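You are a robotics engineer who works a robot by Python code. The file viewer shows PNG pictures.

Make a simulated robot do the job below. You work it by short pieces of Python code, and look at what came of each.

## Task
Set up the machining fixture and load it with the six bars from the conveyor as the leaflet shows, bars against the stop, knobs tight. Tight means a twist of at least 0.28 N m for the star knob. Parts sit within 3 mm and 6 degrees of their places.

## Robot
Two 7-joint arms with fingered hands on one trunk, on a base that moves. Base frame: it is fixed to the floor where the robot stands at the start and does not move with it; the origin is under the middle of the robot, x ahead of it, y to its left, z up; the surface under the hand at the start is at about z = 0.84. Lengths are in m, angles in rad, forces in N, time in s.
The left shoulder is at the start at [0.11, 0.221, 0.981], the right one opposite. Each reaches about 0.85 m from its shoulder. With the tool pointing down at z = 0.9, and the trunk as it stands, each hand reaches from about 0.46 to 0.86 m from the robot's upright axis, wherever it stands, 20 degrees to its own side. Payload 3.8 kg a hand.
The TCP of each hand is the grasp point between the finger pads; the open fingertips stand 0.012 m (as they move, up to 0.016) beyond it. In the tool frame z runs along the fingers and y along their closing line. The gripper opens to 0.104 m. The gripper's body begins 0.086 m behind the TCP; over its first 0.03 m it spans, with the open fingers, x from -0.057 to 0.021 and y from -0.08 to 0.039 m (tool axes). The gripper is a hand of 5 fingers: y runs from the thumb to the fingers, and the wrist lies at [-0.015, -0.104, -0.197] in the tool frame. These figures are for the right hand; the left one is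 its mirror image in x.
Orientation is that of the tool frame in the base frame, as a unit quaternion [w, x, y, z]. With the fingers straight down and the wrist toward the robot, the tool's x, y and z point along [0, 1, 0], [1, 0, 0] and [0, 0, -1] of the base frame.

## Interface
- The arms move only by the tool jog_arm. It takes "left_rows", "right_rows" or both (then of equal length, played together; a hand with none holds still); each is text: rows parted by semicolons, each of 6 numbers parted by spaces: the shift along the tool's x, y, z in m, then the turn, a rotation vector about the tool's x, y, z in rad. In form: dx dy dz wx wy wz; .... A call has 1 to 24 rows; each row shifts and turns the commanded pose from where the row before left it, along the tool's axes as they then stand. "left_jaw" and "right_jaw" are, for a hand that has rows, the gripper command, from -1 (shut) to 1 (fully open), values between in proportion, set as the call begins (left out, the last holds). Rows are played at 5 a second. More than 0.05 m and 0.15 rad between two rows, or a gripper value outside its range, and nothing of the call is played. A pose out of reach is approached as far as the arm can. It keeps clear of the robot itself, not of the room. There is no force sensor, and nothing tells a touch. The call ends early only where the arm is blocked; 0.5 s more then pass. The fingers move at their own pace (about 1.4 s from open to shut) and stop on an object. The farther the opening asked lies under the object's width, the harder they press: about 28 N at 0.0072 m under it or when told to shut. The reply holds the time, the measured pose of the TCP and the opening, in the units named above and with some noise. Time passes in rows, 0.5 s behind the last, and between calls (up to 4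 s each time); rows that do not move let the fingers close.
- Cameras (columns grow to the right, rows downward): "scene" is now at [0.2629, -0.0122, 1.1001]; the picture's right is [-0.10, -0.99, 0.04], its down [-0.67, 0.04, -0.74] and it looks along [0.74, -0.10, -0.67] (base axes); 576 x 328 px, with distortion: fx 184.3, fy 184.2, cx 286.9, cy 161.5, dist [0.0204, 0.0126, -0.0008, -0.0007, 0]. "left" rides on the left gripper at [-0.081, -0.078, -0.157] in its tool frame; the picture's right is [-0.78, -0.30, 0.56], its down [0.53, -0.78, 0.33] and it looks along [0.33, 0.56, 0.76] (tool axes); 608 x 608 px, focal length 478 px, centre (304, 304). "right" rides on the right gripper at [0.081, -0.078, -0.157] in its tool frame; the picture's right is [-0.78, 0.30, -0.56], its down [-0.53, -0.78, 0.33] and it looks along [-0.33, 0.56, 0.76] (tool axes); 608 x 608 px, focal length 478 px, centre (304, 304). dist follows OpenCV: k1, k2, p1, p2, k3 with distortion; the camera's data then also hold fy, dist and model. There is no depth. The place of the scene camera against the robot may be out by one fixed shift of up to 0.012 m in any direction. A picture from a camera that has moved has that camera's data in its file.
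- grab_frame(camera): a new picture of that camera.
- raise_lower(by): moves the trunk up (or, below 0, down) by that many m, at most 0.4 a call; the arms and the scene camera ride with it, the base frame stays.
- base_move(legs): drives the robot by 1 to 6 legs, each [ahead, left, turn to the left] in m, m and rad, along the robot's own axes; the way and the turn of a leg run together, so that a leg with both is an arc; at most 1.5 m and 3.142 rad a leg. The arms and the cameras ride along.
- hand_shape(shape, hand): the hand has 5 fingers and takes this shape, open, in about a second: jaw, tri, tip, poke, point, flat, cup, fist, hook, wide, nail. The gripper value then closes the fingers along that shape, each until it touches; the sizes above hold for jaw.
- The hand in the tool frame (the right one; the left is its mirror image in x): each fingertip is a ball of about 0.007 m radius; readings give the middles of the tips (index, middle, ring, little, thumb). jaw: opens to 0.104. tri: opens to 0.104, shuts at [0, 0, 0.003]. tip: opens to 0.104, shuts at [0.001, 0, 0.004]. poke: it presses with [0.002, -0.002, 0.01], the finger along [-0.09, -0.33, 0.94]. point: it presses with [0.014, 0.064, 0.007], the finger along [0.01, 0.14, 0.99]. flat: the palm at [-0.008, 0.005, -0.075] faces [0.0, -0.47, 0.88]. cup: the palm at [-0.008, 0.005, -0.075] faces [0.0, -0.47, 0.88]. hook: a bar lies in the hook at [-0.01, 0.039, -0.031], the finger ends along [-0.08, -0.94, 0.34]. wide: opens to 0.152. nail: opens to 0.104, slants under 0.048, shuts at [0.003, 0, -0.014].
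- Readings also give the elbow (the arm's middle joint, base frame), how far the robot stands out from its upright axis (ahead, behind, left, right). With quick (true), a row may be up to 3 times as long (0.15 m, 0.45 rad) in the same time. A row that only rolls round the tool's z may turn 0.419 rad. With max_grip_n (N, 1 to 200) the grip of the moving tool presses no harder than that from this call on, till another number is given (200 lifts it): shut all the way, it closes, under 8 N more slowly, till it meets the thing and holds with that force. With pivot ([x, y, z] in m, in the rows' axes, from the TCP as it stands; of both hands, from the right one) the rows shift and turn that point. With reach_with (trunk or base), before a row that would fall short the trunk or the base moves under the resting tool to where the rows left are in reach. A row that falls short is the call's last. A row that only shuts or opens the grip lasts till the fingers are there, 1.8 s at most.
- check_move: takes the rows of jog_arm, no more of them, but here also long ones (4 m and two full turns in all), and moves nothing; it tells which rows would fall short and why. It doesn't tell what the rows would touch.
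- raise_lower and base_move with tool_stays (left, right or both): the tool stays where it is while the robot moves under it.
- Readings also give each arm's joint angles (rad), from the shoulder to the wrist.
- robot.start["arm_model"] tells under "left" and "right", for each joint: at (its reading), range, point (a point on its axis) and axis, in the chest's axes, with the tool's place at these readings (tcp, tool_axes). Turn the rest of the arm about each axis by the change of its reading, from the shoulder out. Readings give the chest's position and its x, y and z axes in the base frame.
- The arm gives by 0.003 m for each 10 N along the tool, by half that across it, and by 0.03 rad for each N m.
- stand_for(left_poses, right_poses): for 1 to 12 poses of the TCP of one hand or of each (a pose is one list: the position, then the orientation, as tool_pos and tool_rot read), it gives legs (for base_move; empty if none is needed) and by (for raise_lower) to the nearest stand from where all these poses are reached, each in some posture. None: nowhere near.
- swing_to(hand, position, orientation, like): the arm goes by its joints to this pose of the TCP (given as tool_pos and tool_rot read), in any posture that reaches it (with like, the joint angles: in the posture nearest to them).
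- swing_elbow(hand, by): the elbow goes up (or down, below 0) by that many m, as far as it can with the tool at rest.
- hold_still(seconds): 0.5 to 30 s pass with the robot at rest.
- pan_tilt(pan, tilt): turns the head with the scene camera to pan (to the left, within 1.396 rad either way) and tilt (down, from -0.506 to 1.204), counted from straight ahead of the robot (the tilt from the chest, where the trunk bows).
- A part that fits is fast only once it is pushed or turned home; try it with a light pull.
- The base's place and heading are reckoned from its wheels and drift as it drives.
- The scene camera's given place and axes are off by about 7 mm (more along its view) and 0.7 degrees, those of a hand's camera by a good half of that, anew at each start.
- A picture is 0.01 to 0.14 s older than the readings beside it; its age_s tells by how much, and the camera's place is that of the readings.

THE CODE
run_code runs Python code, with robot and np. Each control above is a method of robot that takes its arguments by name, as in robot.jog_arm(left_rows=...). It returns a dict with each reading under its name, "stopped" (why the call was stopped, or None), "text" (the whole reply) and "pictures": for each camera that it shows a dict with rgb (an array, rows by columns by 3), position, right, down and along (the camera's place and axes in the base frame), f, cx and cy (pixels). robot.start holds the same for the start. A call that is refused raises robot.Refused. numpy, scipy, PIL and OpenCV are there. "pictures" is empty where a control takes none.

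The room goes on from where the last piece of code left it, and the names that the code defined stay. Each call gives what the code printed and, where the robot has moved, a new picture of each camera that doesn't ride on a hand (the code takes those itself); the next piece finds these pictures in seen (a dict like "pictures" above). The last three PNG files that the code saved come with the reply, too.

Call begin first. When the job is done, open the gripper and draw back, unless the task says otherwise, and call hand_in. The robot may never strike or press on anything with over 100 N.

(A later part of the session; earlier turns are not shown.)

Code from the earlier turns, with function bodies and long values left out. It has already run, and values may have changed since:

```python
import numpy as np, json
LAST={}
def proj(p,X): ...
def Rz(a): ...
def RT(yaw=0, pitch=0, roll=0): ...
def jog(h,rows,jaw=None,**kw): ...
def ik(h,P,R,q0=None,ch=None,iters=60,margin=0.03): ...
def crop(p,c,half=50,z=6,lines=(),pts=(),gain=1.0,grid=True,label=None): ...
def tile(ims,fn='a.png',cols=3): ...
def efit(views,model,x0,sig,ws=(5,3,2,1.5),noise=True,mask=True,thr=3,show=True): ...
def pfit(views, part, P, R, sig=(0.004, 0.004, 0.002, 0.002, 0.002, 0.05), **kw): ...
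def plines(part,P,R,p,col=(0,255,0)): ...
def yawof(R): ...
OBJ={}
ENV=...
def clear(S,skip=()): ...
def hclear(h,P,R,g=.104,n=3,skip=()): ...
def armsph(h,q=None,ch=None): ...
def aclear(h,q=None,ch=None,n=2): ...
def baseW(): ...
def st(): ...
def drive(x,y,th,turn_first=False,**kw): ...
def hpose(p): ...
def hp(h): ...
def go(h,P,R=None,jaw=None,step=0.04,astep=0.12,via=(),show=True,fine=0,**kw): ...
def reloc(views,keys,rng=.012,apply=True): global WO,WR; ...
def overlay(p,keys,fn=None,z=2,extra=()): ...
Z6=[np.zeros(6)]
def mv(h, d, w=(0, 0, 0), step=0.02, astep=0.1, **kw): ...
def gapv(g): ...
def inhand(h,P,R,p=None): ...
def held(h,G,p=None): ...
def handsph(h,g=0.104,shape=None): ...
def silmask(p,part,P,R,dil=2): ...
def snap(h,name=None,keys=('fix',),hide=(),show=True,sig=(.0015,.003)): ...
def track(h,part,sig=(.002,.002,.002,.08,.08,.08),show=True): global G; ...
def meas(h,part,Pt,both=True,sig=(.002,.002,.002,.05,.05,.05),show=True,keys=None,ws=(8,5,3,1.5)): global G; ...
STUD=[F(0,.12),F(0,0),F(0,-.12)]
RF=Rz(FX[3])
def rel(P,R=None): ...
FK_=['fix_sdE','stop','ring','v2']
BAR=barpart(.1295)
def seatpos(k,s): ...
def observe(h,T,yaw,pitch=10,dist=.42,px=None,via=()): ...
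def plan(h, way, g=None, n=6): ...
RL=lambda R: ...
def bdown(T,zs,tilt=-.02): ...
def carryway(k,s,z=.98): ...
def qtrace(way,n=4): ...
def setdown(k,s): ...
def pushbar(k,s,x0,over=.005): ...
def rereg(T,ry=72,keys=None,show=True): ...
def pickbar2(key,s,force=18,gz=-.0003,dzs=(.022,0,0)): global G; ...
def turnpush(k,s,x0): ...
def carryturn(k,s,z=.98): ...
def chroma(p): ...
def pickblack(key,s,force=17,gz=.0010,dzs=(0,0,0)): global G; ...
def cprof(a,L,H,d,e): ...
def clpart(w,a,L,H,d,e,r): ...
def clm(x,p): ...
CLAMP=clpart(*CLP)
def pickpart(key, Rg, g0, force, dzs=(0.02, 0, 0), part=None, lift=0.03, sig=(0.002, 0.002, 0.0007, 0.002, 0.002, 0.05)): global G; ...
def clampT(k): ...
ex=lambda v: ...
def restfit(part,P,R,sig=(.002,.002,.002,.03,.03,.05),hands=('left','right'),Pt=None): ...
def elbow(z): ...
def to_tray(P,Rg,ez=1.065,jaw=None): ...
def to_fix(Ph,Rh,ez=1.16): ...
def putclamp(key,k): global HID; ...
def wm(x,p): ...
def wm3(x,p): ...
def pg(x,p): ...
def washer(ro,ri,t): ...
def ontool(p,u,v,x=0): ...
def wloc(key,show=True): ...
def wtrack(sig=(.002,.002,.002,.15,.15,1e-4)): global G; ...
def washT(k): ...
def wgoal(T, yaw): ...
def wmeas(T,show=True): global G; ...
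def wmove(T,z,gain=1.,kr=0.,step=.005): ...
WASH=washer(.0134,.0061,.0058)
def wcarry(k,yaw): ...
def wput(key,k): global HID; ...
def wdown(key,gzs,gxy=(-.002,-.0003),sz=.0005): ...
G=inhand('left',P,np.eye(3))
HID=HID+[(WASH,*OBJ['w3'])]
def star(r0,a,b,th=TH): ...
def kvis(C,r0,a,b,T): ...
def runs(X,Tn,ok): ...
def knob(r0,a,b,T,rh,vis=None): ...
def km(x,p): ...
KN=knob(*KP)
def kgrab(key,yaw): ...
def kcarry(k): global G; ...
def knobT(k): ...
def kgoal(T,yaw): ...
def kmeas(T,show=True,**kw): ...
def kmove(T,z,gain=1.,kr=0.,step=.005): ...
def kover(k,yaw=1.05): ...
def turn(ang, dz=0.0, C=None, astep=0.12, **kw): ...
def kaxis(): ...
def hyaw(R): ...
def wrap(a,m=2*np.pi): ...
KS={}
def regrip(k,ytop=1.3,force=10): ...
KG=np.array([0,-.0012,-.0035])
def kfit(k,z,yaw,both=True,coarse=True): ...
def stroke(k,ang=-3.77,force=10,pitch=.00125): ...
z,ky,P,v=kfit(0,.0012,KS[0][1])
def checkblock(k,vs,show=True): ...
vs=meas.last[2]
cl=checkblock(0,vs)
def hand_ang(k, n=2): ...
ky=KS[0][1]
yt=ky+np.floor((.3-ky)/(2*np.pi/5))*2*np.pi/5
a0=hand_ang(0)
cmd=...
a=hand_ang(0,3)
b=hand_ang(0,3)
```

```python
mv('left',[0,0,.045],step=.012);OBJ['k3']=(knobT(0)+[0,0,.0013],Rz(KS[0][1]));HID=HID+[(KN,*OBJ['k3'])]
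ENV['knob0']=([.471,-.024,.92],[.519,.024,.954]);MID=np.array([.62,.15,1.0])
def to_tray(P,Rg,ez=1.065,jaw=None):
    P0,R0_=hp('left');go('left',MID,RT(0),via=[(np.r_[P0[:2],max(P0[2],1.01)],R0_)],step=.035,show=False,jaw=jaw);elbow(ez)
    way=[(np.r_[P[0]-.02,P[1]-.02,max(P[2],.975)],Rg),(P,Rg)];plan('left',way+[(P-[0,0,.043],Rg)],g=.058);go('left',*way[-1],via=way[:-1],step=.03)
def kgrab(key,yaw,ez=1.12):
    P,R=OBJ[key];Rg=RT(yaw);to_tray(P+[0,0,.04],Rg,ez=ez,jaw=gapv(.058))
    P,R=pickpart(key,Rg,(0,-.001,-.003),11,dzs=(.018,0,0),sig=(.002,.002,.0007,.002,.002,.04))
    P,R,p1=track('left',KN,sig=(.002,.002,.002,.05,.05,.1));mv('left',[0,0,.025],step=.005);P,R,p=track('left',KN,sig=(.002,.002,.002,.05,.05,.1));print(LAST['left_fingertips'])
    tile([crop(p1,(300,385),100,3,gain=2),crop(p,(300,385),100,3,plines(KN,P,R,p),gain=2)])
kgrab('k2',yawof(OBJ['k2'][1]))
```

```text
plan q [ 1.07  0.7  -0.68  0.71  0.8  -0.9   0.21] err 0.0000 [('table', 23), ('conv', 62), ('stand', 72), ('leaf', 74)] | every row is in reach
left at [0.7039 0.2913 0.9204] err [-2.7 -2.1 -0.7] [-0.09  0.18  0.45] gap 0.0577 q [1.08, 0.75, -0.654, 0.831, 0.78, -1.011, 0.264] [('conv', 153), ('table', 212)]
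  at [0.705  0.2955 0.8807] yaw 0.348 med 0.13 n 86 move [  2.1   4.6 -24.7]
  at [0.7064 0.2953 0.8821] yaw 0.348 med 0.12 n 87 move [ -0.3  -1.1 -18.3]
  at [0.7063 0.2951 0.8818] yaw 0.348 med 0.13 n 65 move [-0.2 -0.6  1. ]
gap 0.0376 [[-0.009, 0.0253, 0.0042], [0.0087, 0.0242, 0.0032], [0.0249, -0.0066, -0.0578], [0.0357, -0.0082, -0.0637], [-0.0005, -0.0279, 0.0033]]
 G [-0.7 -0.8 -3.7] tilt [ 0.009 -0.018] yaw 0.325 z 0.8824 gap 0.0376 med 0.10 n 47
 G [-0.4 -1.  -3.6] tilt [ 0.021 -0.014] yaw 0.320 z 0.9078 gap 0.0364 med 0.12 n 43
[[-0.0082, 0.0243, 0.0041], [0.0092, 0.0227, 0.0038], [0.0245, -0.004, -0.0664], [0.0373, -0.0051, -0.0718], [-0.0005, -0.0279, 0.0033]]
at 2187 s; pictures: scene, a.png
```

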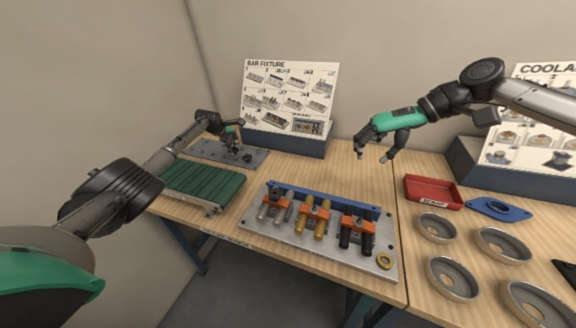

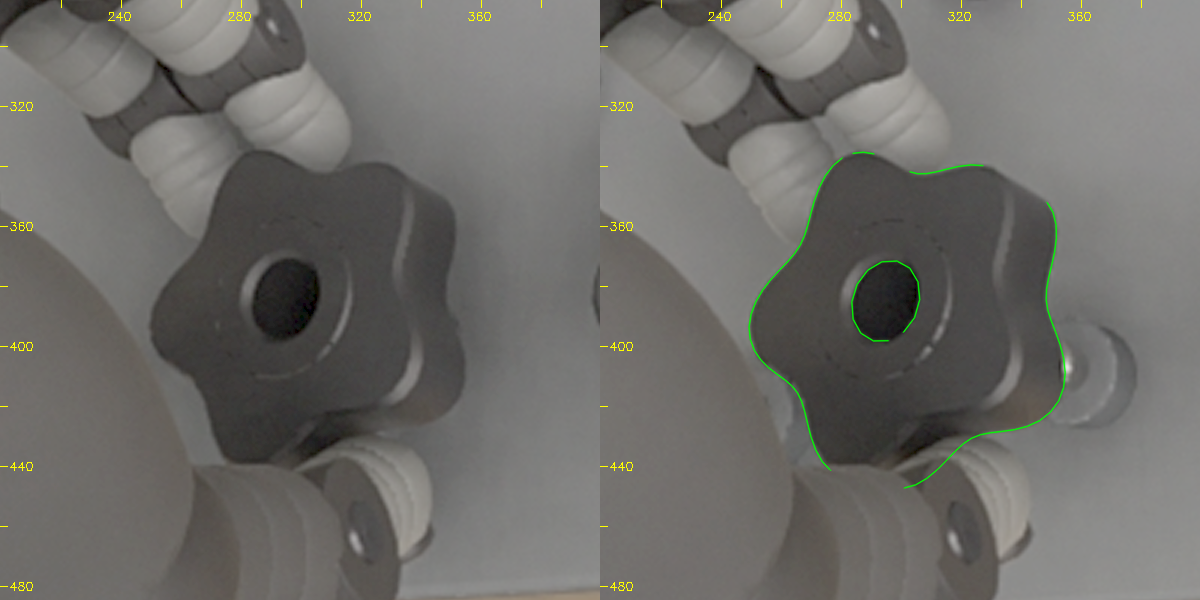

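```python
import inspect
st()
```

```text
left [0.7058 0.2941 0.9046] z [-0.0089 -0.0003 -1.    ] gap 0.0364 q [1.084, 0.717, -0.644, 0.752, 0.78, -0.967, 0.211] elb [0.2855 0.1986 1.1117] [('conv', 140), ('table', 208)] [('table', 49), ('conv', 76)]
right [ 0.5933 -0.2364  1.0686] z [-0.0128  0.1728 -0.9849] gap 0.0402 q [1.553, 0.511, -1.314, 1.183, 2.114, -1.295, -1.056] elb [ 0.3417 -0.5427  1.1961] [('pump', 136), ('table', 280)] [('stop', 147), ('bars', 148)]
base [ 0.0444 -0.2026 -0.0041] chest [ 0.0353 -0.204   1.217 ] pitch 0.075 trunk [-0.289, 0.167] out [0.72, 0.383, 0.567, 0.413] t 2186.9
at 2187 s; pictures: none, as the robot has not moved
```

```python
P0,R0_=hp('left');way=[(np.r_[P0[0]-.01,P0[1],.97],R0_),(np.array([.64,.17,1.01]),RT(0))]
plan('left',way);qtrace(way)
```

```text
plan q [ 0.92  0.97 -0.57  1.52  0.97 -1.27  0.29] err 0.0000 [('table', 60), ('conv', 78), ('stand', 81), ('leaf', 101)] | every row is in reach
   q [ 1.11  0.81 -0.62  0.93  0.8  -1.13  0.26] e 0.000
   q [ 0.92  0.97 -0.57  1.52  0.97 -1.27  0.29] e 0.000
at 2187 s; pictures: scene
```

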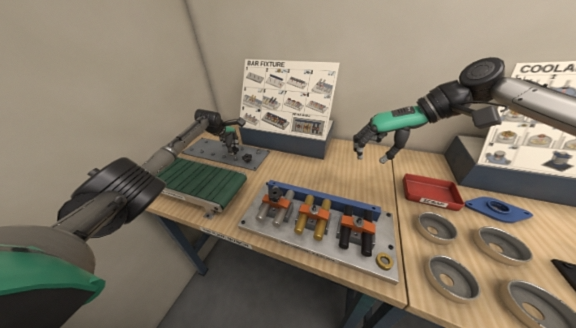

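```python
def kcarry(k,mid=(.64,.17,1.01)):
    global G
    P0,R0_=hp('left');go('left',np.array(mid),RT(0),via=[(np.r_[P0[0]-.01,P0[1],.97],R0_)],step=.025,show=False);elbow(1.19)
    y=STUD[k][1];go('right',rel([.46,-.28 if k<2 else -.10,1.06])[0],RT(1.5,.15),show=False)
    drive(.04,y-.20,0);observe('right',[.495,y,.945],95,10,.43);vs=[snap(h,keys=()) for h in('left','right')]
    for a in vs:
        for hd in HID+[(KN,*held('left',G))]:a['occ']|=silmask(a,*hd,4)
    reloc(vs,FK_);print('base',baseW(),LAST['left_joint angles'],aclear('left'),aclear('right'));tile([overlay(a,FK_,z=1) for a in vs]);track('left',KN,sig=(.002,.002,.002,.05,.05,.1))
print(ENV['pump'])
# check right-arm clearance for the planned stand
Pr=rel([.46,-.28,1.06])[0];print(Pr)
q,e=ik('right',Pr,RT(1.5,.15),np.array(LAST['right_joint angles']));print(q,e,aclear('right',q),hclear('right',Pr,RT(1.5,.15)))
```

```text
([0.44, -0.85, 0.84], [0.6, -0.69, 1.08])
[ 0.5033 -0.4844  1.06  ]
[ 1.429   1.2529 -1.2349  1.5966  2.2407 -1.3875 -1.1946] 0.0 [('pump', 112), ('table', 326)] [('pump', 128), ('table', 196), ('stop', 200)]
at 2187 s; pictures: none, as the robot has not moved
```

```python
def shifted_clear(h,P,R,dy):
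    q,e=ik(h,np.array(P),R,np.array(LAST[h+'_joint angles']));S=armsph(h,q).copy();H=handsph(h,.04);H[:,:3]=H[:,:3]@R.T+P;S=np.vstack([S,H]);w={}
    for t in np.linspace(0,1,5):
        S1=S.copy();S1[:,1]+=dy*t
        for k,v in clear(S1).items():w[k]=min(w.get(k,9),v)
    return np.round(q,2),round(e,4),[(k,int(w[k]*1e3)) for k in sorted(w,key=w.get)[:3]]
for P in([.55,-.25,1.07],[.55,-.30,1.07],[.59,-.236,1.07]):
    for dy in(-.12,-.24):print(P,dy,shifted_clear('right',P,RT(1.66,.17),dy))
```

```text
[0.55, -0.25, 1.07] -0.12 (array([ 1.53,  0.67, -1.31,  1.44,  2.11, -1.24, -0.96]), 0.0, [('pump', 89), ('stud3', 130), ('bars', 145)])
[0.55, -0.25, 1.07] -0.24 (array([ 1.53,  0.67, -1.31,  1.44,  2.11, -1.24, -0.96]), 0.0, [('pump', 89), ('stud3', 130), ('bars', 145)])
[0.55, -0.3, 1.07] -0.12 (array([ 1.51,  0.77, -1.29,  1.45,  2.14, -1.3 , -1.04]), 0.0, [('pump', 94), ('stud3', 133), ('stop', 150)])
[0.55, -0.3, 1.07] -0.24 (array([ 1.51,  0.77, -1.29,  1.45,  2.14, -1.3 , -1.04]), 0.0, [('pump', 88), ('stud3', 133), ('stop', 150)])
[0.59, -0.236, 1.07] -0.12 (array([ 1.56,  0.51, -1.32,  1.19,  2.11, -1.29, -1.05]), 0.0, [('pump', 80), ('stud3', 146), ('stop', 148)])
[0.59, -0.236, 1.07] -0.24 (array([ 1.56,  0.51, -1.32,  1.19,  2.11, -1.29, -1.05]), 0.0, [('pump', 77), ('stud3', 147), ('stop', 148)])
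at 2187 s; pictures: none, as the robot has not moved
```

```python
def kcarry(k,mid=(.64,.17,1.01)):
    global G
    P0,R0_=hp('left');go('left',np.array(mid),RT(0),via=[(np.r_[P0[0]-.01,P0[1],.97],R0_)],step=.025,show=False);elbow(1.19)
    y=STUD[k][1]
    drive(.04,y-.20,0);observe('right',[.495,y,.945],95,10,.43);vs=[snap(h,keys=()) for h in('left','right')]
    for a in vs:
        for hd in HID+[(KN,*held('left',G))]:a['occ']|=silmask(a,*hd,4)
    reloc(vs,FK_);print('base',baseW(),LAST['left_joint angles'],aclear('left'),aclear('right'));tile([overlay(a,FK_,z=1) for a in vs]);track('left',KN,sig=(.002,.002,.002,.05,.05,.1))
kcarry(1);st()
```

```text
observer right [ 0.5925 -0.3388  1.0789] [('stud3', 163), ('bars', 170)] [('pump', 86), ('table', 285)] [ 0. -2.  1.]
fit [ 0.001  -0.0013 -0.0001  0.001 ] sd*1e3 [0.41 0.4  0.35 0.84] n 284 med px 0.24 inl 0.86
base [ 0.0385 -0.3155 -0.0001] [1.398, 1.152, -1.269, 1.532, 1.206, -1.04, 0.433] [('knob0', 211), ('stud1', 232)] [('pump', 88), ('table', 285)]
 G [-2.6 -0.4 -2.9] tilt [ 0.001 -0.011] yaw -0.071 z 1.0134 gap 0.0333 med 0.09 n 48
left [0.6347 0.0552 1.0102] z [ 0.0045  0.0066 -1.    ] gap 0.0333 q [1.398, 1.152, -1.269, 1.532, 1.206, -1.04, 0.433] elb [0.2114 0.1593 1.1859] [('knob0', 211), ('stud1', 232)] [('stop', 97), ('knob0', 102)]
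right [ 0.5923 -0.3387  1.0786] z [-0.0126  0.1728 -0.9849] gap 0.0402 q [1.574, 0.466, -1.309, 1.133, 2.11, -1.311, -1.049] elb [ 0.344  -0.6445  1.2021] [('pump', 88), ('table', 285)] [('stop', 166), ('bars', 167)]
base [ 0.0385 -0.3155 -0.0001] chest [ 0.03   -0.3175  1.2167] pitch 0.076 trunk [-0.289, 0.168] out [0.657, 0.381, 0.543, 0.401] t 2193.2
at 2193 s; pictures: scene, a.png
```

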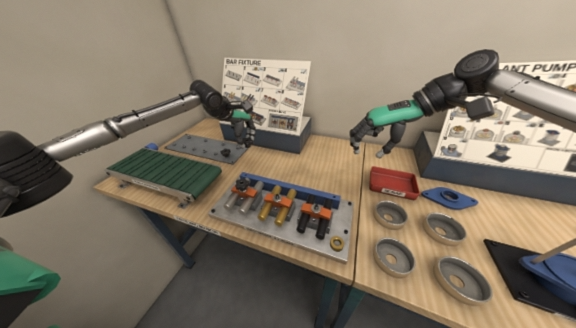

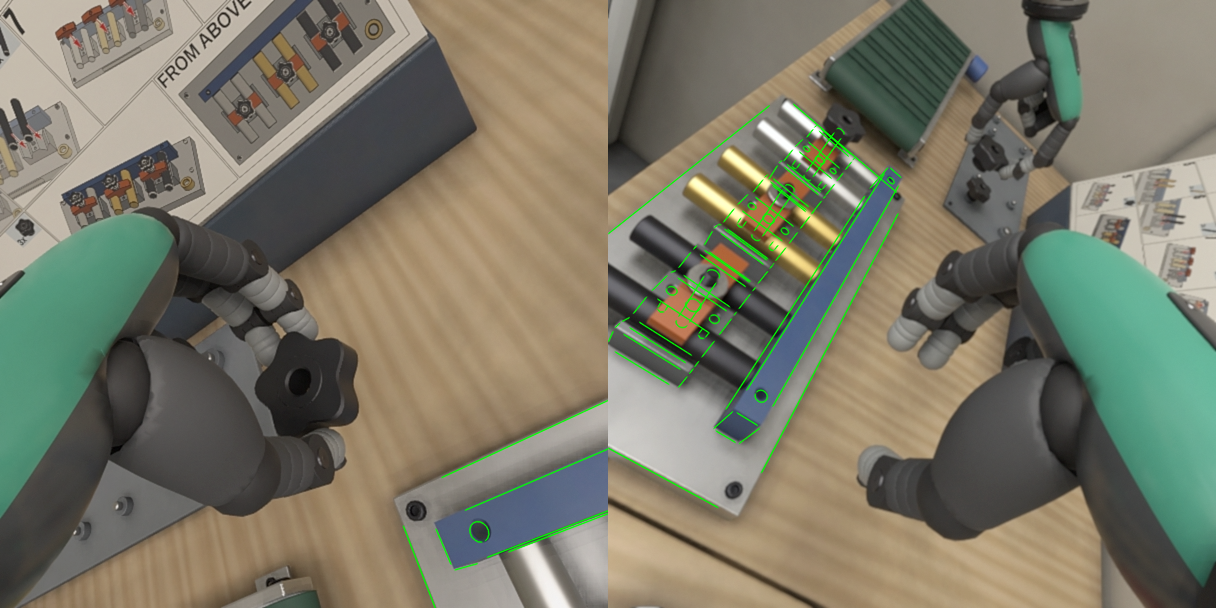

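```python
P,R,p=track('left',KN,sig=(.002,.002,.002,.05,.05,.1));print(LAST['left_fingertips']);pr=snap('right',keys=(),show=False)
uv=proj(pr,P[None])[0]
tile([crop(p,(300,385),100,3,gain=2),crop(p,(300,385),100,3,plines(KN,P,R,p),gain=2),crop(pr,uv,50,6,gain=2)])
```

```text
G [-2.6 -0.5 -2.9] tilt [-0.005 -0.006] yaw -0.074 z 1.0134 gap 0.0333 med 0.08 n 48
[[-0.0086, 0.0236, 0.0043], [0.0078, 0.0235, 0.0046], [0.0245, -0.004, -0.0664], [0.0373, -0.0051, -0.0718], [-0.0003, -0.0277, 0.0035]]
at 2193 s; pictures: a.png
```

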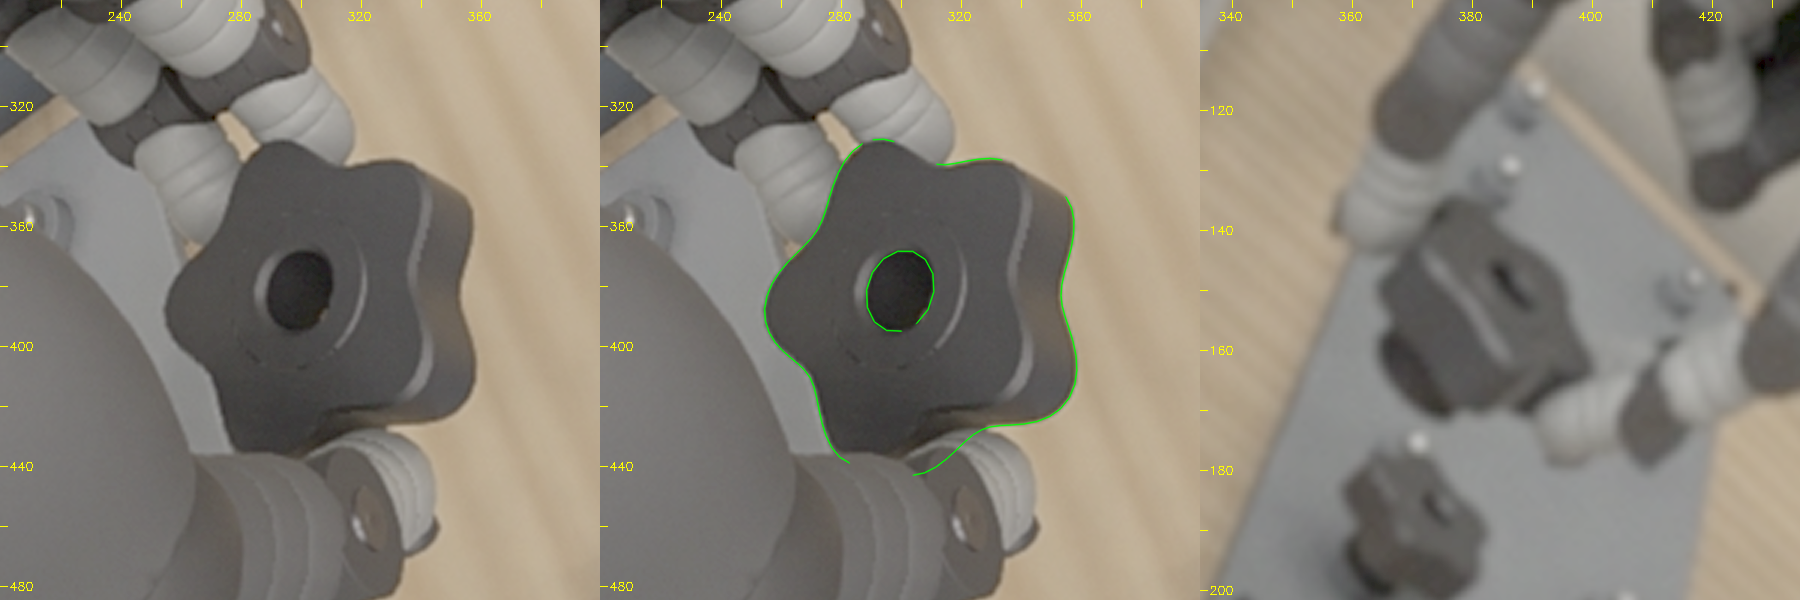

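```python
k=1;Tk=knobT(k);mv('right',[0,-.02,0])
Ph,Rh=kgoal(Tk+[0,0,.026],1.05);way=[(Ph+[.02,0,.02],RT(1.05*.6)),(Ph,Rh)];print(Ph);plan('left',way);qtrace(way)
```

```text
[ 0.493  -0.1182  0.9746]
 plan q [ 1.44  0.82 -1.48  2.04  0.89 -1.98  2.15] err 0.0000 [('stud2', 30), ('knob0', 50), ('bars', 54), ('stud1', 79)] | every row is in reach
   q [ 1.38  0.93 -1.36  2.11  0.8  -1.77  1.7 ] e 0.000
   q [ 1.44  0.82 -1.48  2.04  0.89 -1.98  2.15] e 0.000
at 2194 s; pictures: scene
```

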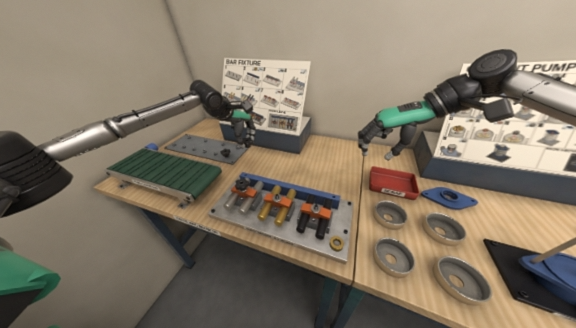

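```python
go('left',Ph+[.02,0,.02],RT(1.05*.6),step=.02);elbow(LAST['left_elbow'][2]+.035)
go('left',Ph,Rh,step=.01);P,R=kmeas(Tk)
P,R=kmove(Tk,.0155,kr=.8)
for i in range(4):
    if np.linalg.norm((P-R[:,2]*.0237-Tk)[:2])<.0006 and np.hypot(*R[:2,2])<.025:break
    P,R=kmove(Tk,.0148,kr=.5)
vs=meas.last[2];tile([crop(v,proj(v,P[None])[0],90,3,plines(KN,P,R,v),gain=1.5) for v in vs]);st()
```

```text
left at [ 0.5147 -0.1151  0.995 ] err [1.7 3.1 0.4] [ 0.08 -0.11 -0.01] gap 0.0333 q [1.356, 0.939, -1.332, 2.115, 0.782, -1.77, 1.686] [('knob0', 211), ('stud2', 221)]
left at [ 0.4938 -0.118   0.9754] err [0.8 0.2 0.8] [0.21 0.01 0.3 ] gap 0.0344 q [1.564, 0.822, -1.607, 2.046, 0.965, -1.927, 2.21] [('stud3', 199), ('stud2', 208)]
 off [-0.1 -0.8 27.3] tilt [-0.041 -0.004] yaw 0.965 G [-2.5 -1.  -4. ] gap 0.0344 med 0.21 n 69
 off [-0.6 -2.2 17.2] tilt [-0.015  0.019] yaw 0.966 G [-3.1 -2.1 -5.9] gap 0.0345 med 0.37 n 64
 off [ 0.3 -0.6 15.8] tilt [0.009 0.036] yaw 0.939 G [-3.9 -2.5 -6.9] gap 0.0345 med 0.18 n 60
 off [-0.5  0.8 14.8] tilt [-0.008  0.009] yaw 0.974 G [-3.3 -2.6 -6.6] gap 0.0343 med 0.27 n 63
 off [-0.3 -0.1 14.9] tilt [ 0.001 -0.011] yaw 0.976 G [-3.3 -2.7 -6.8] gap 0.0343 med 0.28 n 69
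left [ 0.4924 -0.115   0.959 ] z [-0.0316  0.0326 -0.999 ] gap 0.0343 q [1.595, 0.796, -1.684, 2.007, 0.988, -1.902, 2.21] elb [0.2932 0.0931 1.1967] [('stud3', 182), ('stud2', 193)] [('stud2', 16), ('bars', 38)]
right [ 0.5905 -0.3597  1.0792] z [-0.0126  0.1728 -0.9849] gap 0.0402 q [1.567, 0.508, -1.292, 1.15, 2.112, -1.335, -1.065] elb [ 0.3366 -0.6554  1.1989] [('pump', 87), ('table', 283)] [('stop', 170), ('bars', 173)]
base [ 0.0385 -0.3155 -0.0001] chest [ 0.0287 -0.3166  1.216 ] pitch 0.077 trunk [-0.289, 0.168] out [0.634, 0.381, 0.473, 0.413] t 2201.2
at 2201 s; pictures: scene, a.png
```

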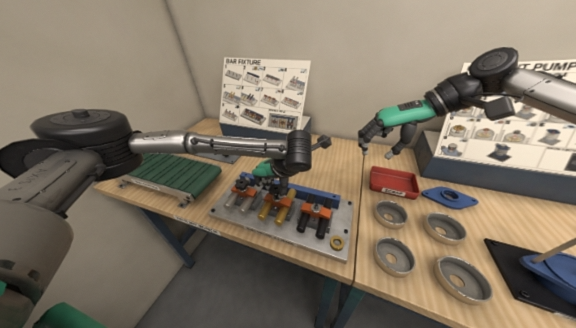

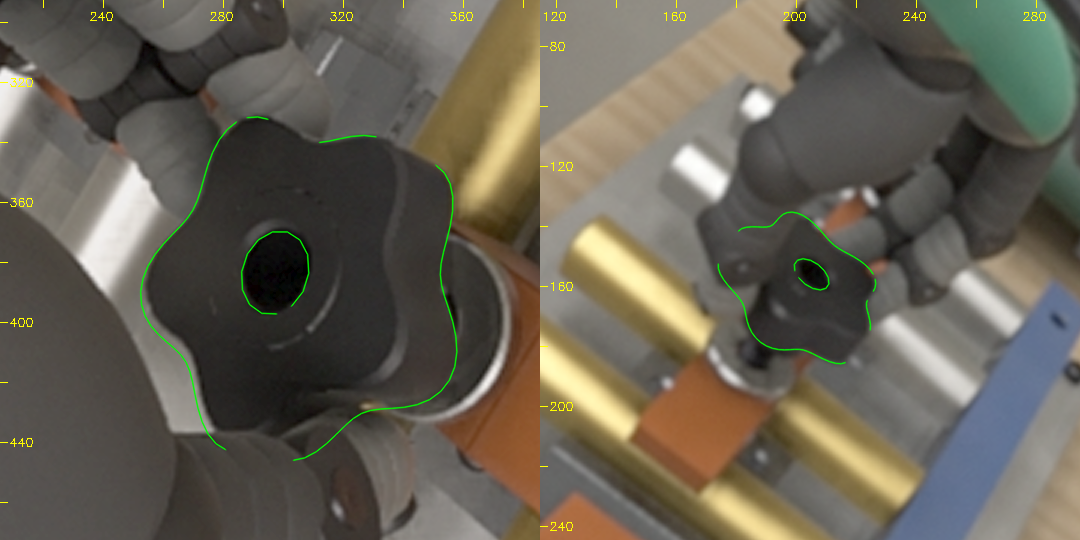

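```python
vs=meas.last[2];tile([overlay(a,FK_,z=1) for a in vs])
```

```text
at 2201 s; pictures: a.png
```

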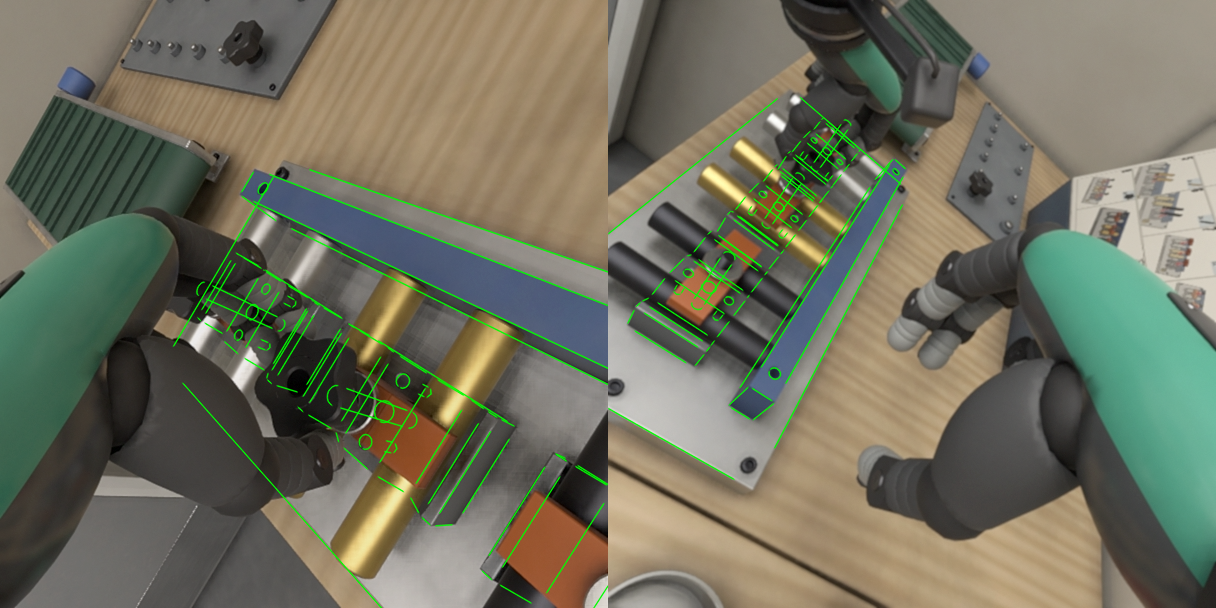

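```python
Gbad=G
R_in=RT(0).T@Rz(-.074)
G=(np.array([-.0026,-.0005,-.0029]),R_in)
P,R=held('left',G,vs[0]);print(np.round((P-Tk)*1e3,1),R[:,2])
ims=[crop(v,proj(v,P[None])[0],r_,zz,plines(KN,P,R,v),gain=2) for v,r_,zz in zip(vs,(75,37),(4,8))]
P,R=pfit(vs,KN,P,R,sig=(.001,.001,.001,.02,.02,.05),ws=(3,2,1.5),noise=False,show=False);print(np.round((P-Tk)*1e3,1),R[:,2],np.round(inhand('left',P,R,vs[0])[0]*1e3,1),np.median(np.abs(efit.r)),len(efit.r))
ims+=[crop(v,proj(v,P[None])[0],r_,zz,plines(KN,P,R,v),gain=2) for v,r_,zz in zip(vs,(75,37),(4,8))]
tile(ims[:2],'b.png') if 'name' in inspect.signature(tile).parameters else None
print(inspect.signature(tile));tile(ims)
```

```text
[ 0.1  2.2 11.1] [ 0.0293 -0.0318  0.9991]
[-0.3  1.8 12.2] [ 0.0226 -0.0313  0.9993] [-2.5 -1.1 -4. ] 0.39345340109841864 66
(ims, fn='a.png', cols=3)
at 2201 s; pictures: a.png
```

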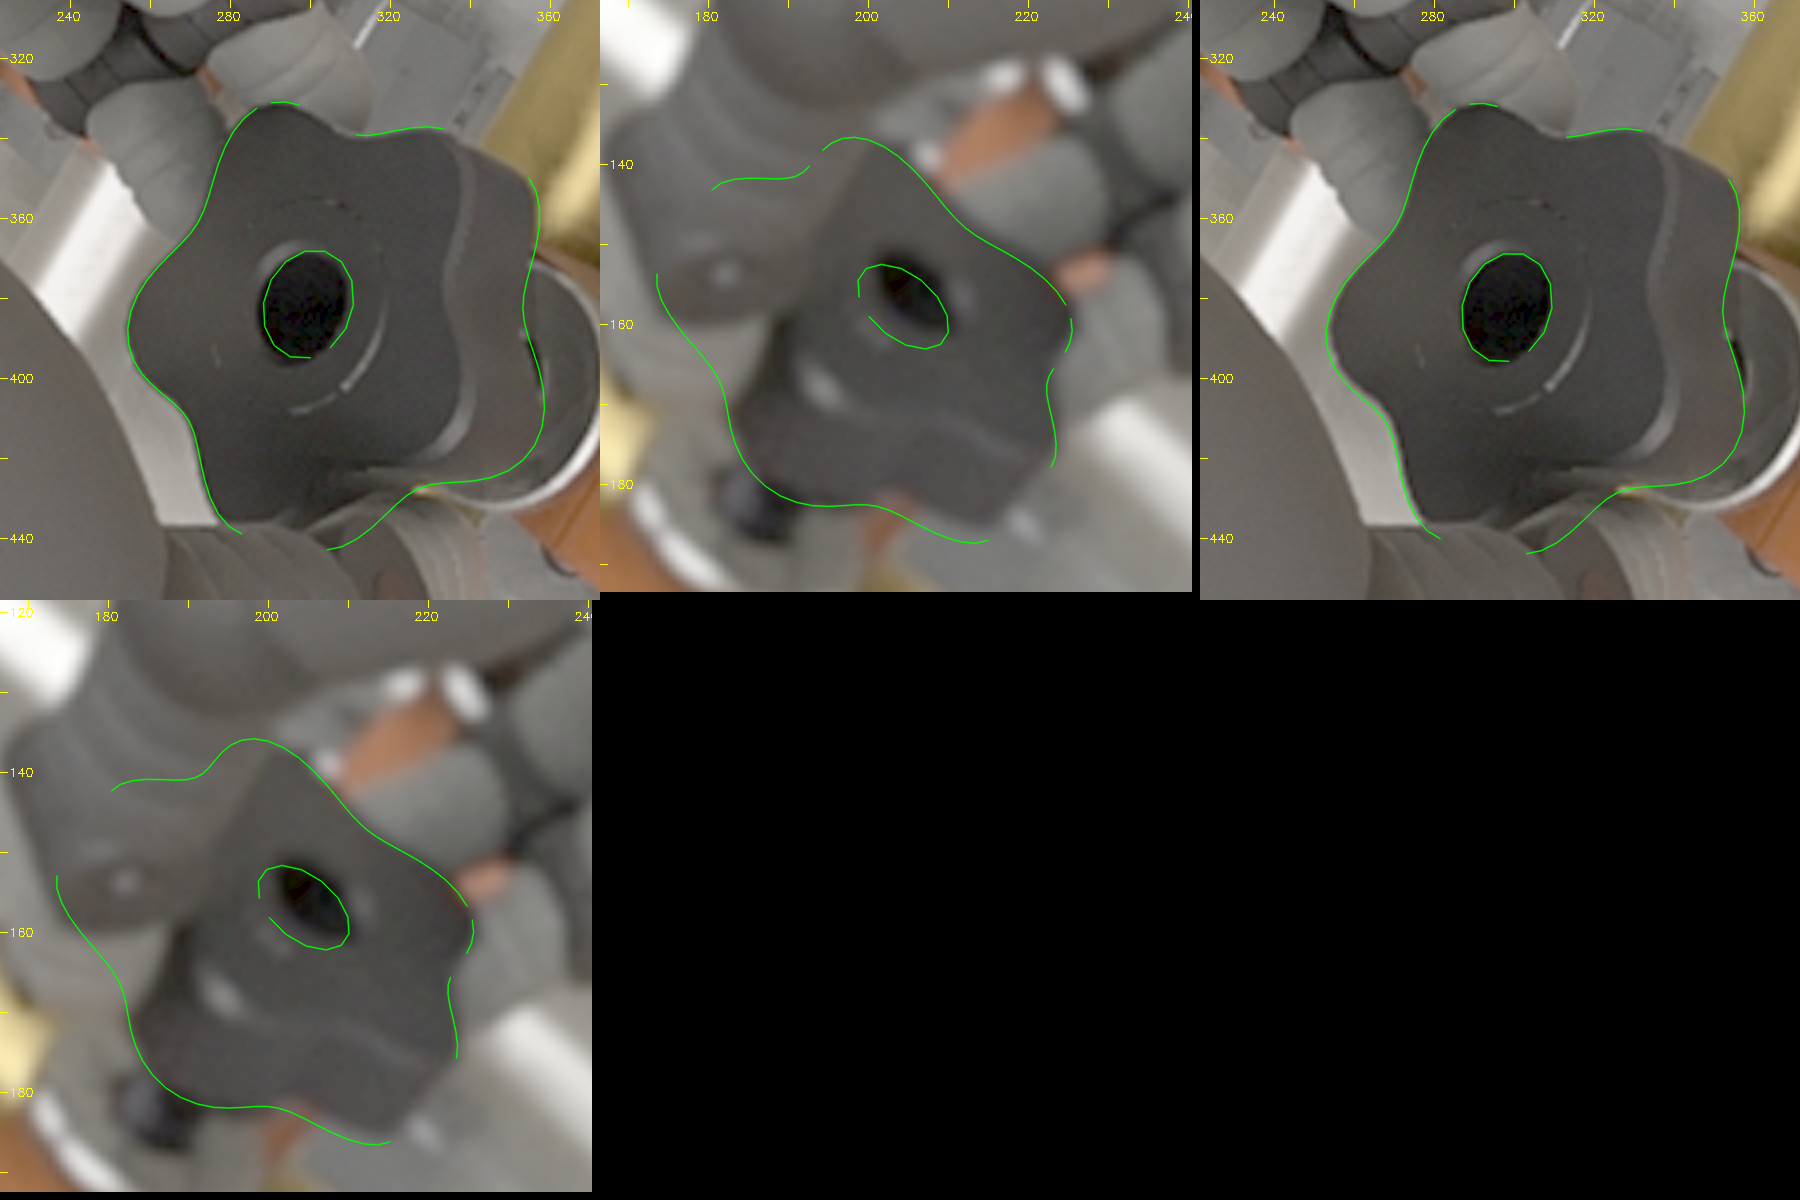

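```python
mv('left',[0,0,.004])
P,R=held('left',G);w=np.cross(R[:,2],[0,0,1]);mv('left',[0,0,0],w)
G0k=G
def kmeas(T,show=True,**kw):
    global G
    G=G0k
    P,R=meas('left',KN,T,sig=(.0005,.0005,.0004,.012,.012,.04),ws=(4,2.5,1.5),show=False,**kw)
    if show:print(' off',np.round((P-T)*1e3,1),'bottom',np.round((P-R[:,2]*.0237-T)[:2]*1e3,1),'tilt',np.round(R[:2,2],3),'yaw %.3f'%yawof(R),'G',np.round(G[0]*1e3,1),'gap',LAST['left_finger_gap'],'med %.2f n %d'%(np.median(np.abs(efit.r)),len(efit.r)))
    return P,R
def kshow():
    P,R,vs=meas.last;tile([crop(v,proj(v,P[None])[0]+o,r_,zz,plines(KN,P,R,v),gain=2) for v,r_,zz,o in zip(vs,(75,37),(4,8),([10,0],[-5,10]))])
P,R=kmeas(Tk);kshow()
```

```text
 off [-1.2  4.  15.2] bottom [-1.3  3.9] tilt [0.002 0.004] yaw 0.971 G [-2.2 -0.6 -3.2] gap 0.0343 med 0.22 n 55
at 2203 s; pictures: scene, a.png
```

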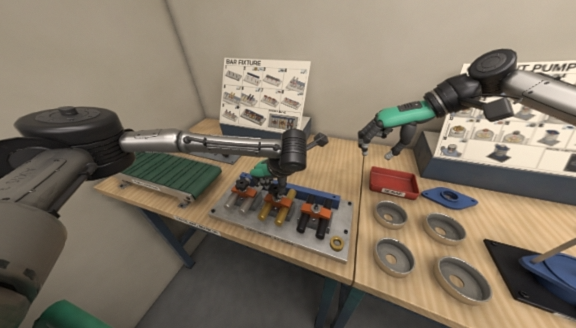

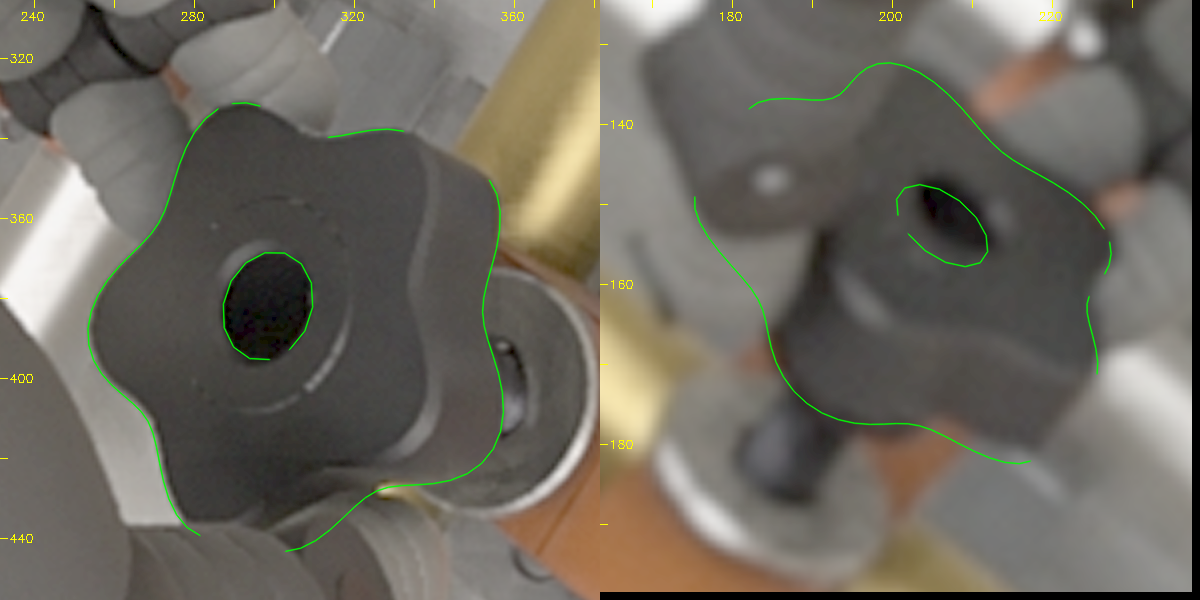

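```python
for i in range(4):
    P,R=kmove(Tk,.0145,gain=.85,kr=0)
    if np.linalg.norm((P-R[:,2]*.0237-Tk)[:2])<.0006:break
kshow()
```

```text
off [ 0.4  0.1 14. ] bottom [ 0.4 -0. ] tilt [0.002 0.005] yaw 0.969 G [-2.2 -0.6 -3.3] gap 0.0343 med 0.48 n 60
at 2204 s; pictures: scene, a.png
```

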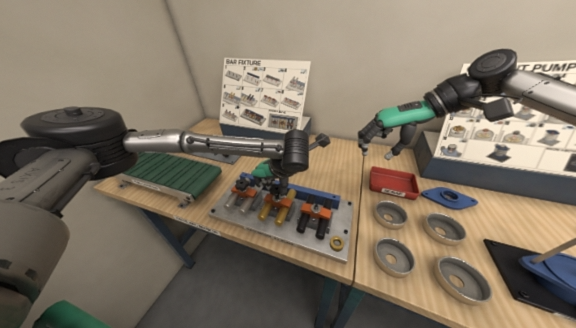

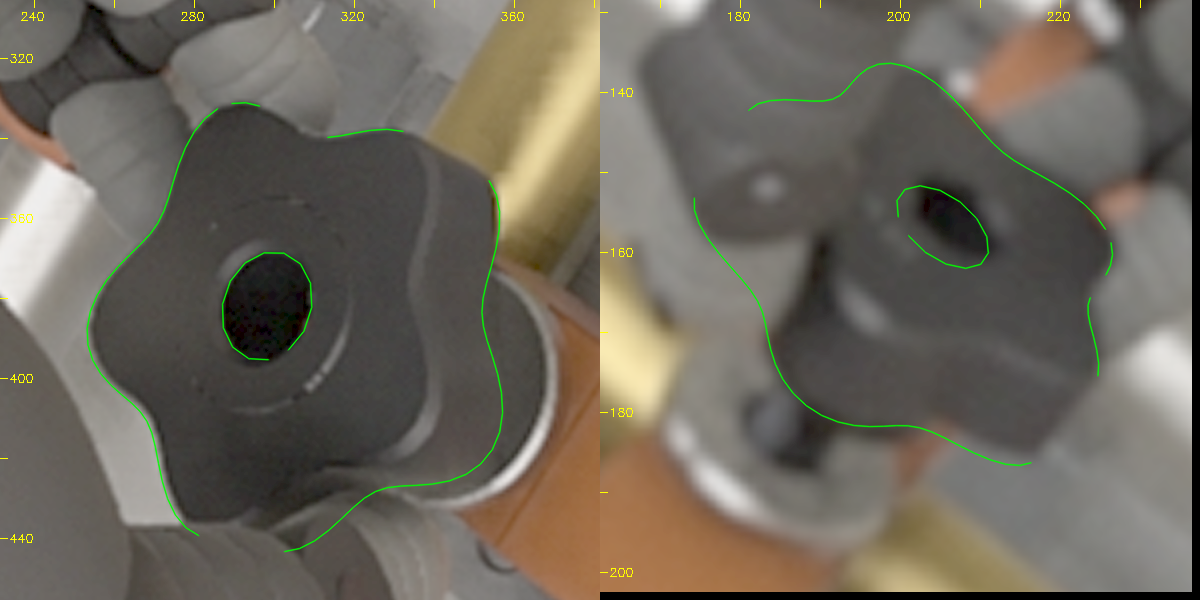

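```python
for z in(.011,.0085,.006):
    P,R=kmove(Tk,z,gain=.6);print('   hand',hp('left')[0])
    if (P-Tk)[2]>z+.0022:break
kshow()
```

```text
off [-0.1 -0.  11.5] bottom [-0.1  0. ] tilt [ 0.001 -0.003] yaw 0.972 G [-2.3 -0.6 -3.3] gap 0.0343 med 0.26 n 67
   hand [ 0.4953 -0.1182  0.9589]
 off [-0.2  1.   8.3] bottom [-0.3  1.1] tilt [ 0.002 -0.003] yaw 0.972 G [-2.3 -0.7 -3.3] gap 0.0343 med 0.25 n 72
   hand [ 0.4931 -0.1181  0.9564]
 off [-0.8  1.   6. ] bottom [-0.8  1. ] tilt [0.002 0.002] yaw 0.958 G [-1.6 -0.6 -3.6] gap 0.0349 med 0.33 n 73
   hand [ 0.4947 -0.1175  0.9542]
at 2206 s; pictures: scene, a.png
```

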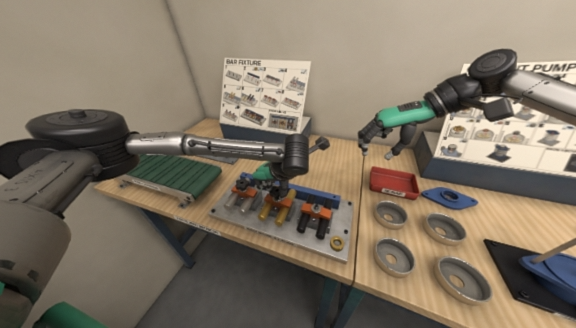

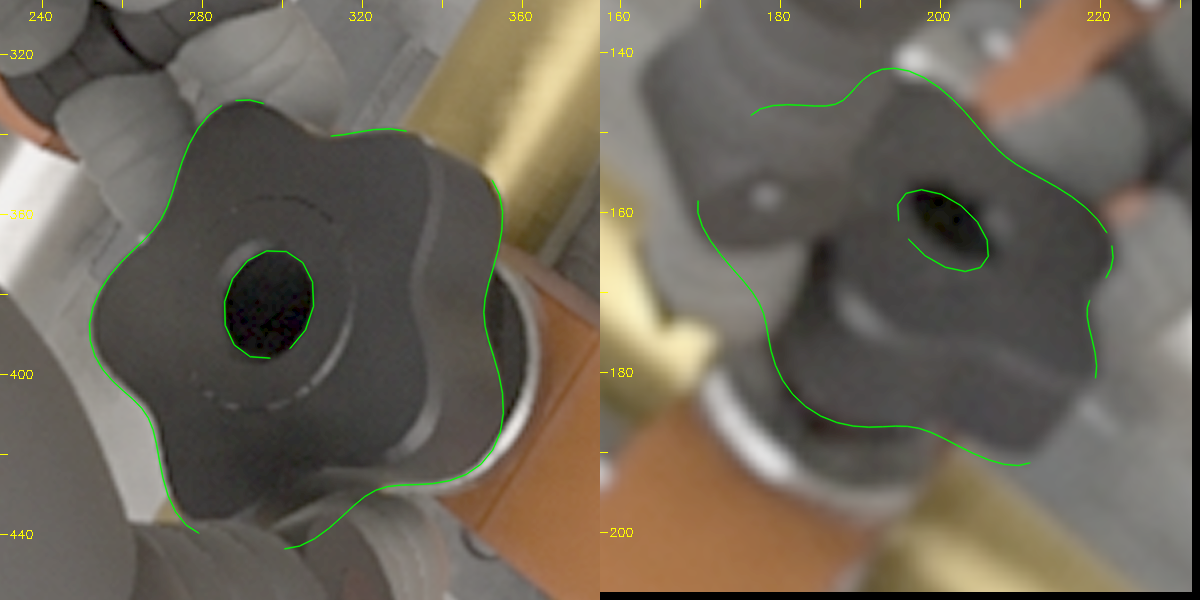

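```python
for i in range(2):
    mv('left',[0,0,-.0015]);P,R=kmeas(Tk);print('   hand',hp('left')[0])
kshow()
```

```text
off [-0.8  1.1  5.8] bottom [-0.9  1.2] tilt [ 0.004 -0.   ] yaw 0.958 G [-1.4 -0.4 -3.5] gap 0.035 med 0.27 n 71
   hand [ 0.4947 -0.1175  0.954 ]
 off [-0.9  1.2  5.6] bottom [-0.9  1.2] tilt [ 0.001 -0.   ] yaw 0.955 G [-1.3 -0.3 -3.7] gap 0.0352 med 0.27 n 65
   hand [ 0.4928 -0.1176  0.9526]
at 2207 s; pictures: scene, a.png
```

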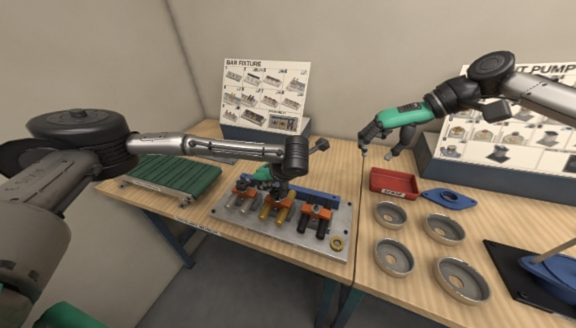

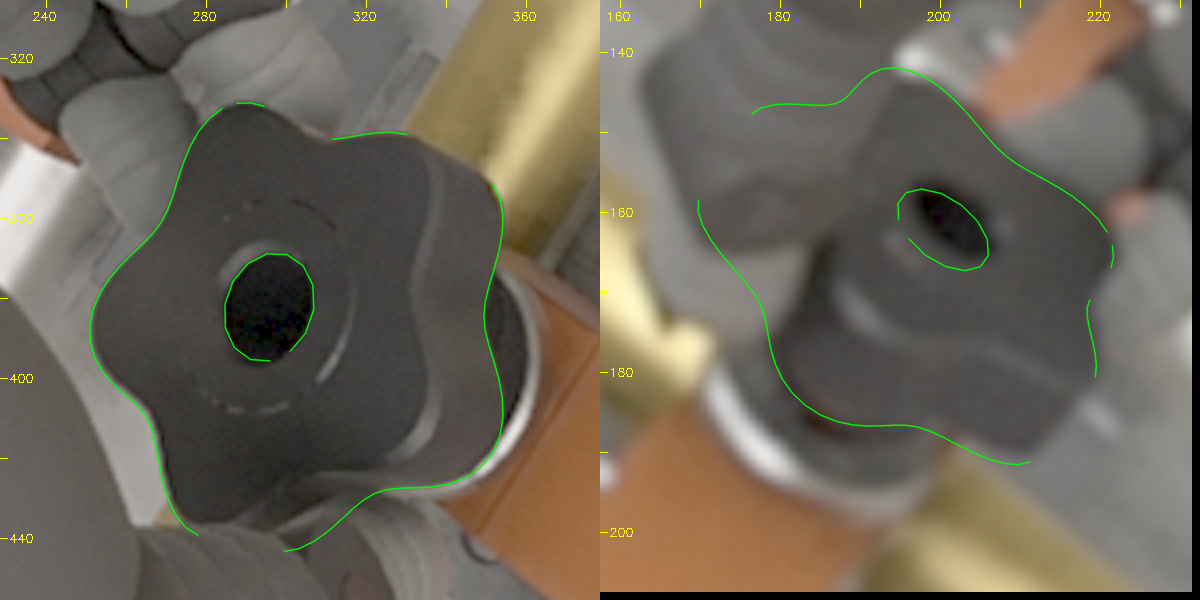

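```python
P,R,vs=meas.last;Pv,Rv=hpose(vs[0]);gt=Rv.T@(np.r_[Tk[:2],P[2]+.001]-Pv);print(np.round(gt*1e3,1),np.round(G[0]*1e3,1))
G0k=((gt+G[0])/2,G[1])
for i in range(3):
    G=G0k;r=turn(-1.2,-.0003,kaxis());P,R=kmeas(Tk);print('   ',r.get('stopped'),hp('left')[0],LAST['left_joint angles'],aclear('left'))
kshow()
```

```text
[-2.7 -0.9 -4.7] [-1.3 -0.3 -3.7]
 off [0.3 0.4 6.3] bottom [0.2 0.6] tilt [ 0.005 -0.009] yaw -0.216 G [-1.5 -1.5 -5. ] gap 0.0351 med 0.27 n 99
    None [ 0.4964 -0.1168  0.9532] [1.651, 1.223, -1.796, 2.217, 0.867, -1.021, 1.075] [('knob0', 174), ('stud2', 188)]
 off [ 0.7 -0.1  5.4] bottom [0.5 0. ] tilt [ 0.008 -0.003] yaw -1.410 G [-1.8 -1.8 -4.4] gap 0.0351 med 0.28 n 54
    None [ 0.4969 -0.1205  0.9522] [1.655, 1.157, -1.765, 1.808, 2.026, -0.922, -0.897] [('knob0', 151), ('stud1', 167)]
 off [-0.9 -0.8  5.6] bottom [-0.8 -0.7] tilt [-0.003 -0.002] yaw -2.630 G [-2.8 -1.1 -3.9] gap 0.0342 med 0.28 n 65
    None [ 0.495  -0.1218  0.9536] [1.595, 0.742, -1.691, 1.323, 2.171, -1.67, -1.979] [('knob0', 162), ('stud1', 183)]
at 2215 s; pictures: scene, a.png
```

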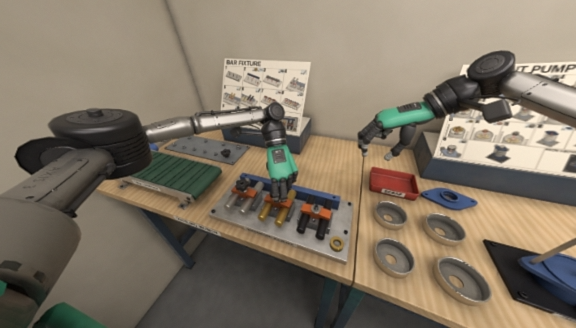

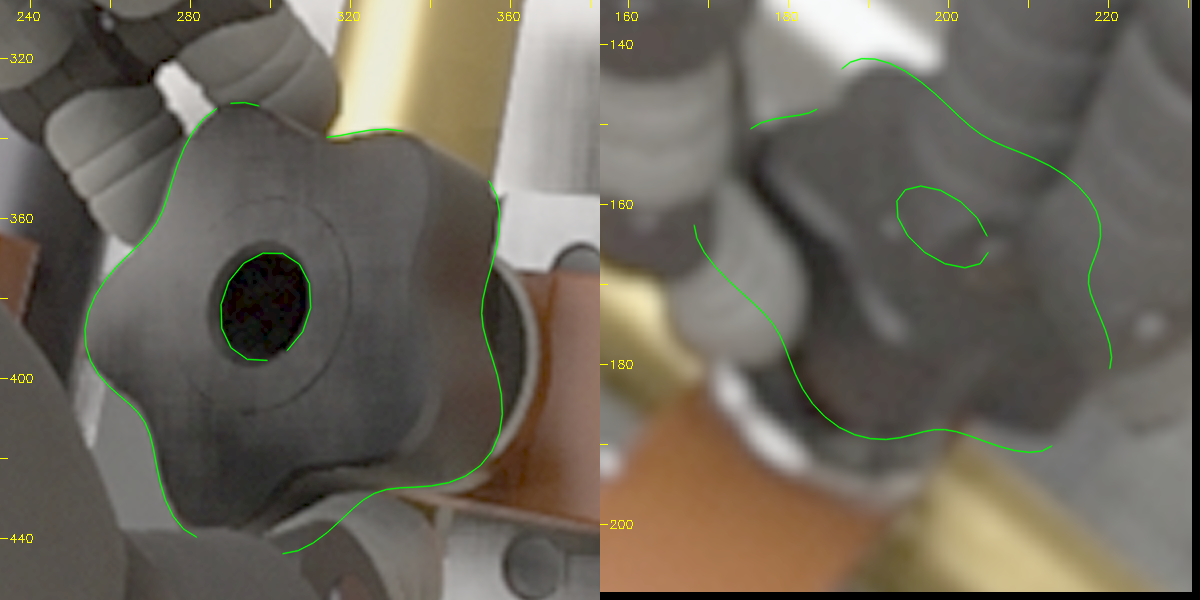

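```python
for i in range(3):
    mv('left',[0,0,.002]);P,R=kmeas(Tk);print('   hand',hp('left')[0], hpose(meas.last[2][0])[0])
kshow()
```

```text
off [-0.8 -0.6  5.6] bottom [-0.8 -0.7] tilt [0.001 0.003] yaw -2.629 G [-2.4 -1.2 -3.8] gap 0.0342 med 0.26 n 61
   hand [ 0.4948 -0.1217  0.9538] [ 0.4946 -0.1232  0.9533]
 off [-0.8 -0.3  6.6] bottom [-0.7 -0.2] tilt [-0.006 -0.005] yaw -2.630 G [-2.7 -1.2 -4. ] gap 0.0344 med 0.31 n 66
   hand [ 0.4954 -0.1207  0.9536] [ 0.4947 -0.1231  0.9541]
 off [-0.5 -0.1  6.7] bottom [-0.4 -0. ] tilt [-0.002 -0.005] yaw -2.623 G [-2.7 -1.3 -3.8] gap 0.0345 med 0.30 n 67
   hand [ 0.4949 -0.1223  0.9534] [ 0.4949 -0.123   0.9544]
at 2216 s; pictures: scene, a.png
```

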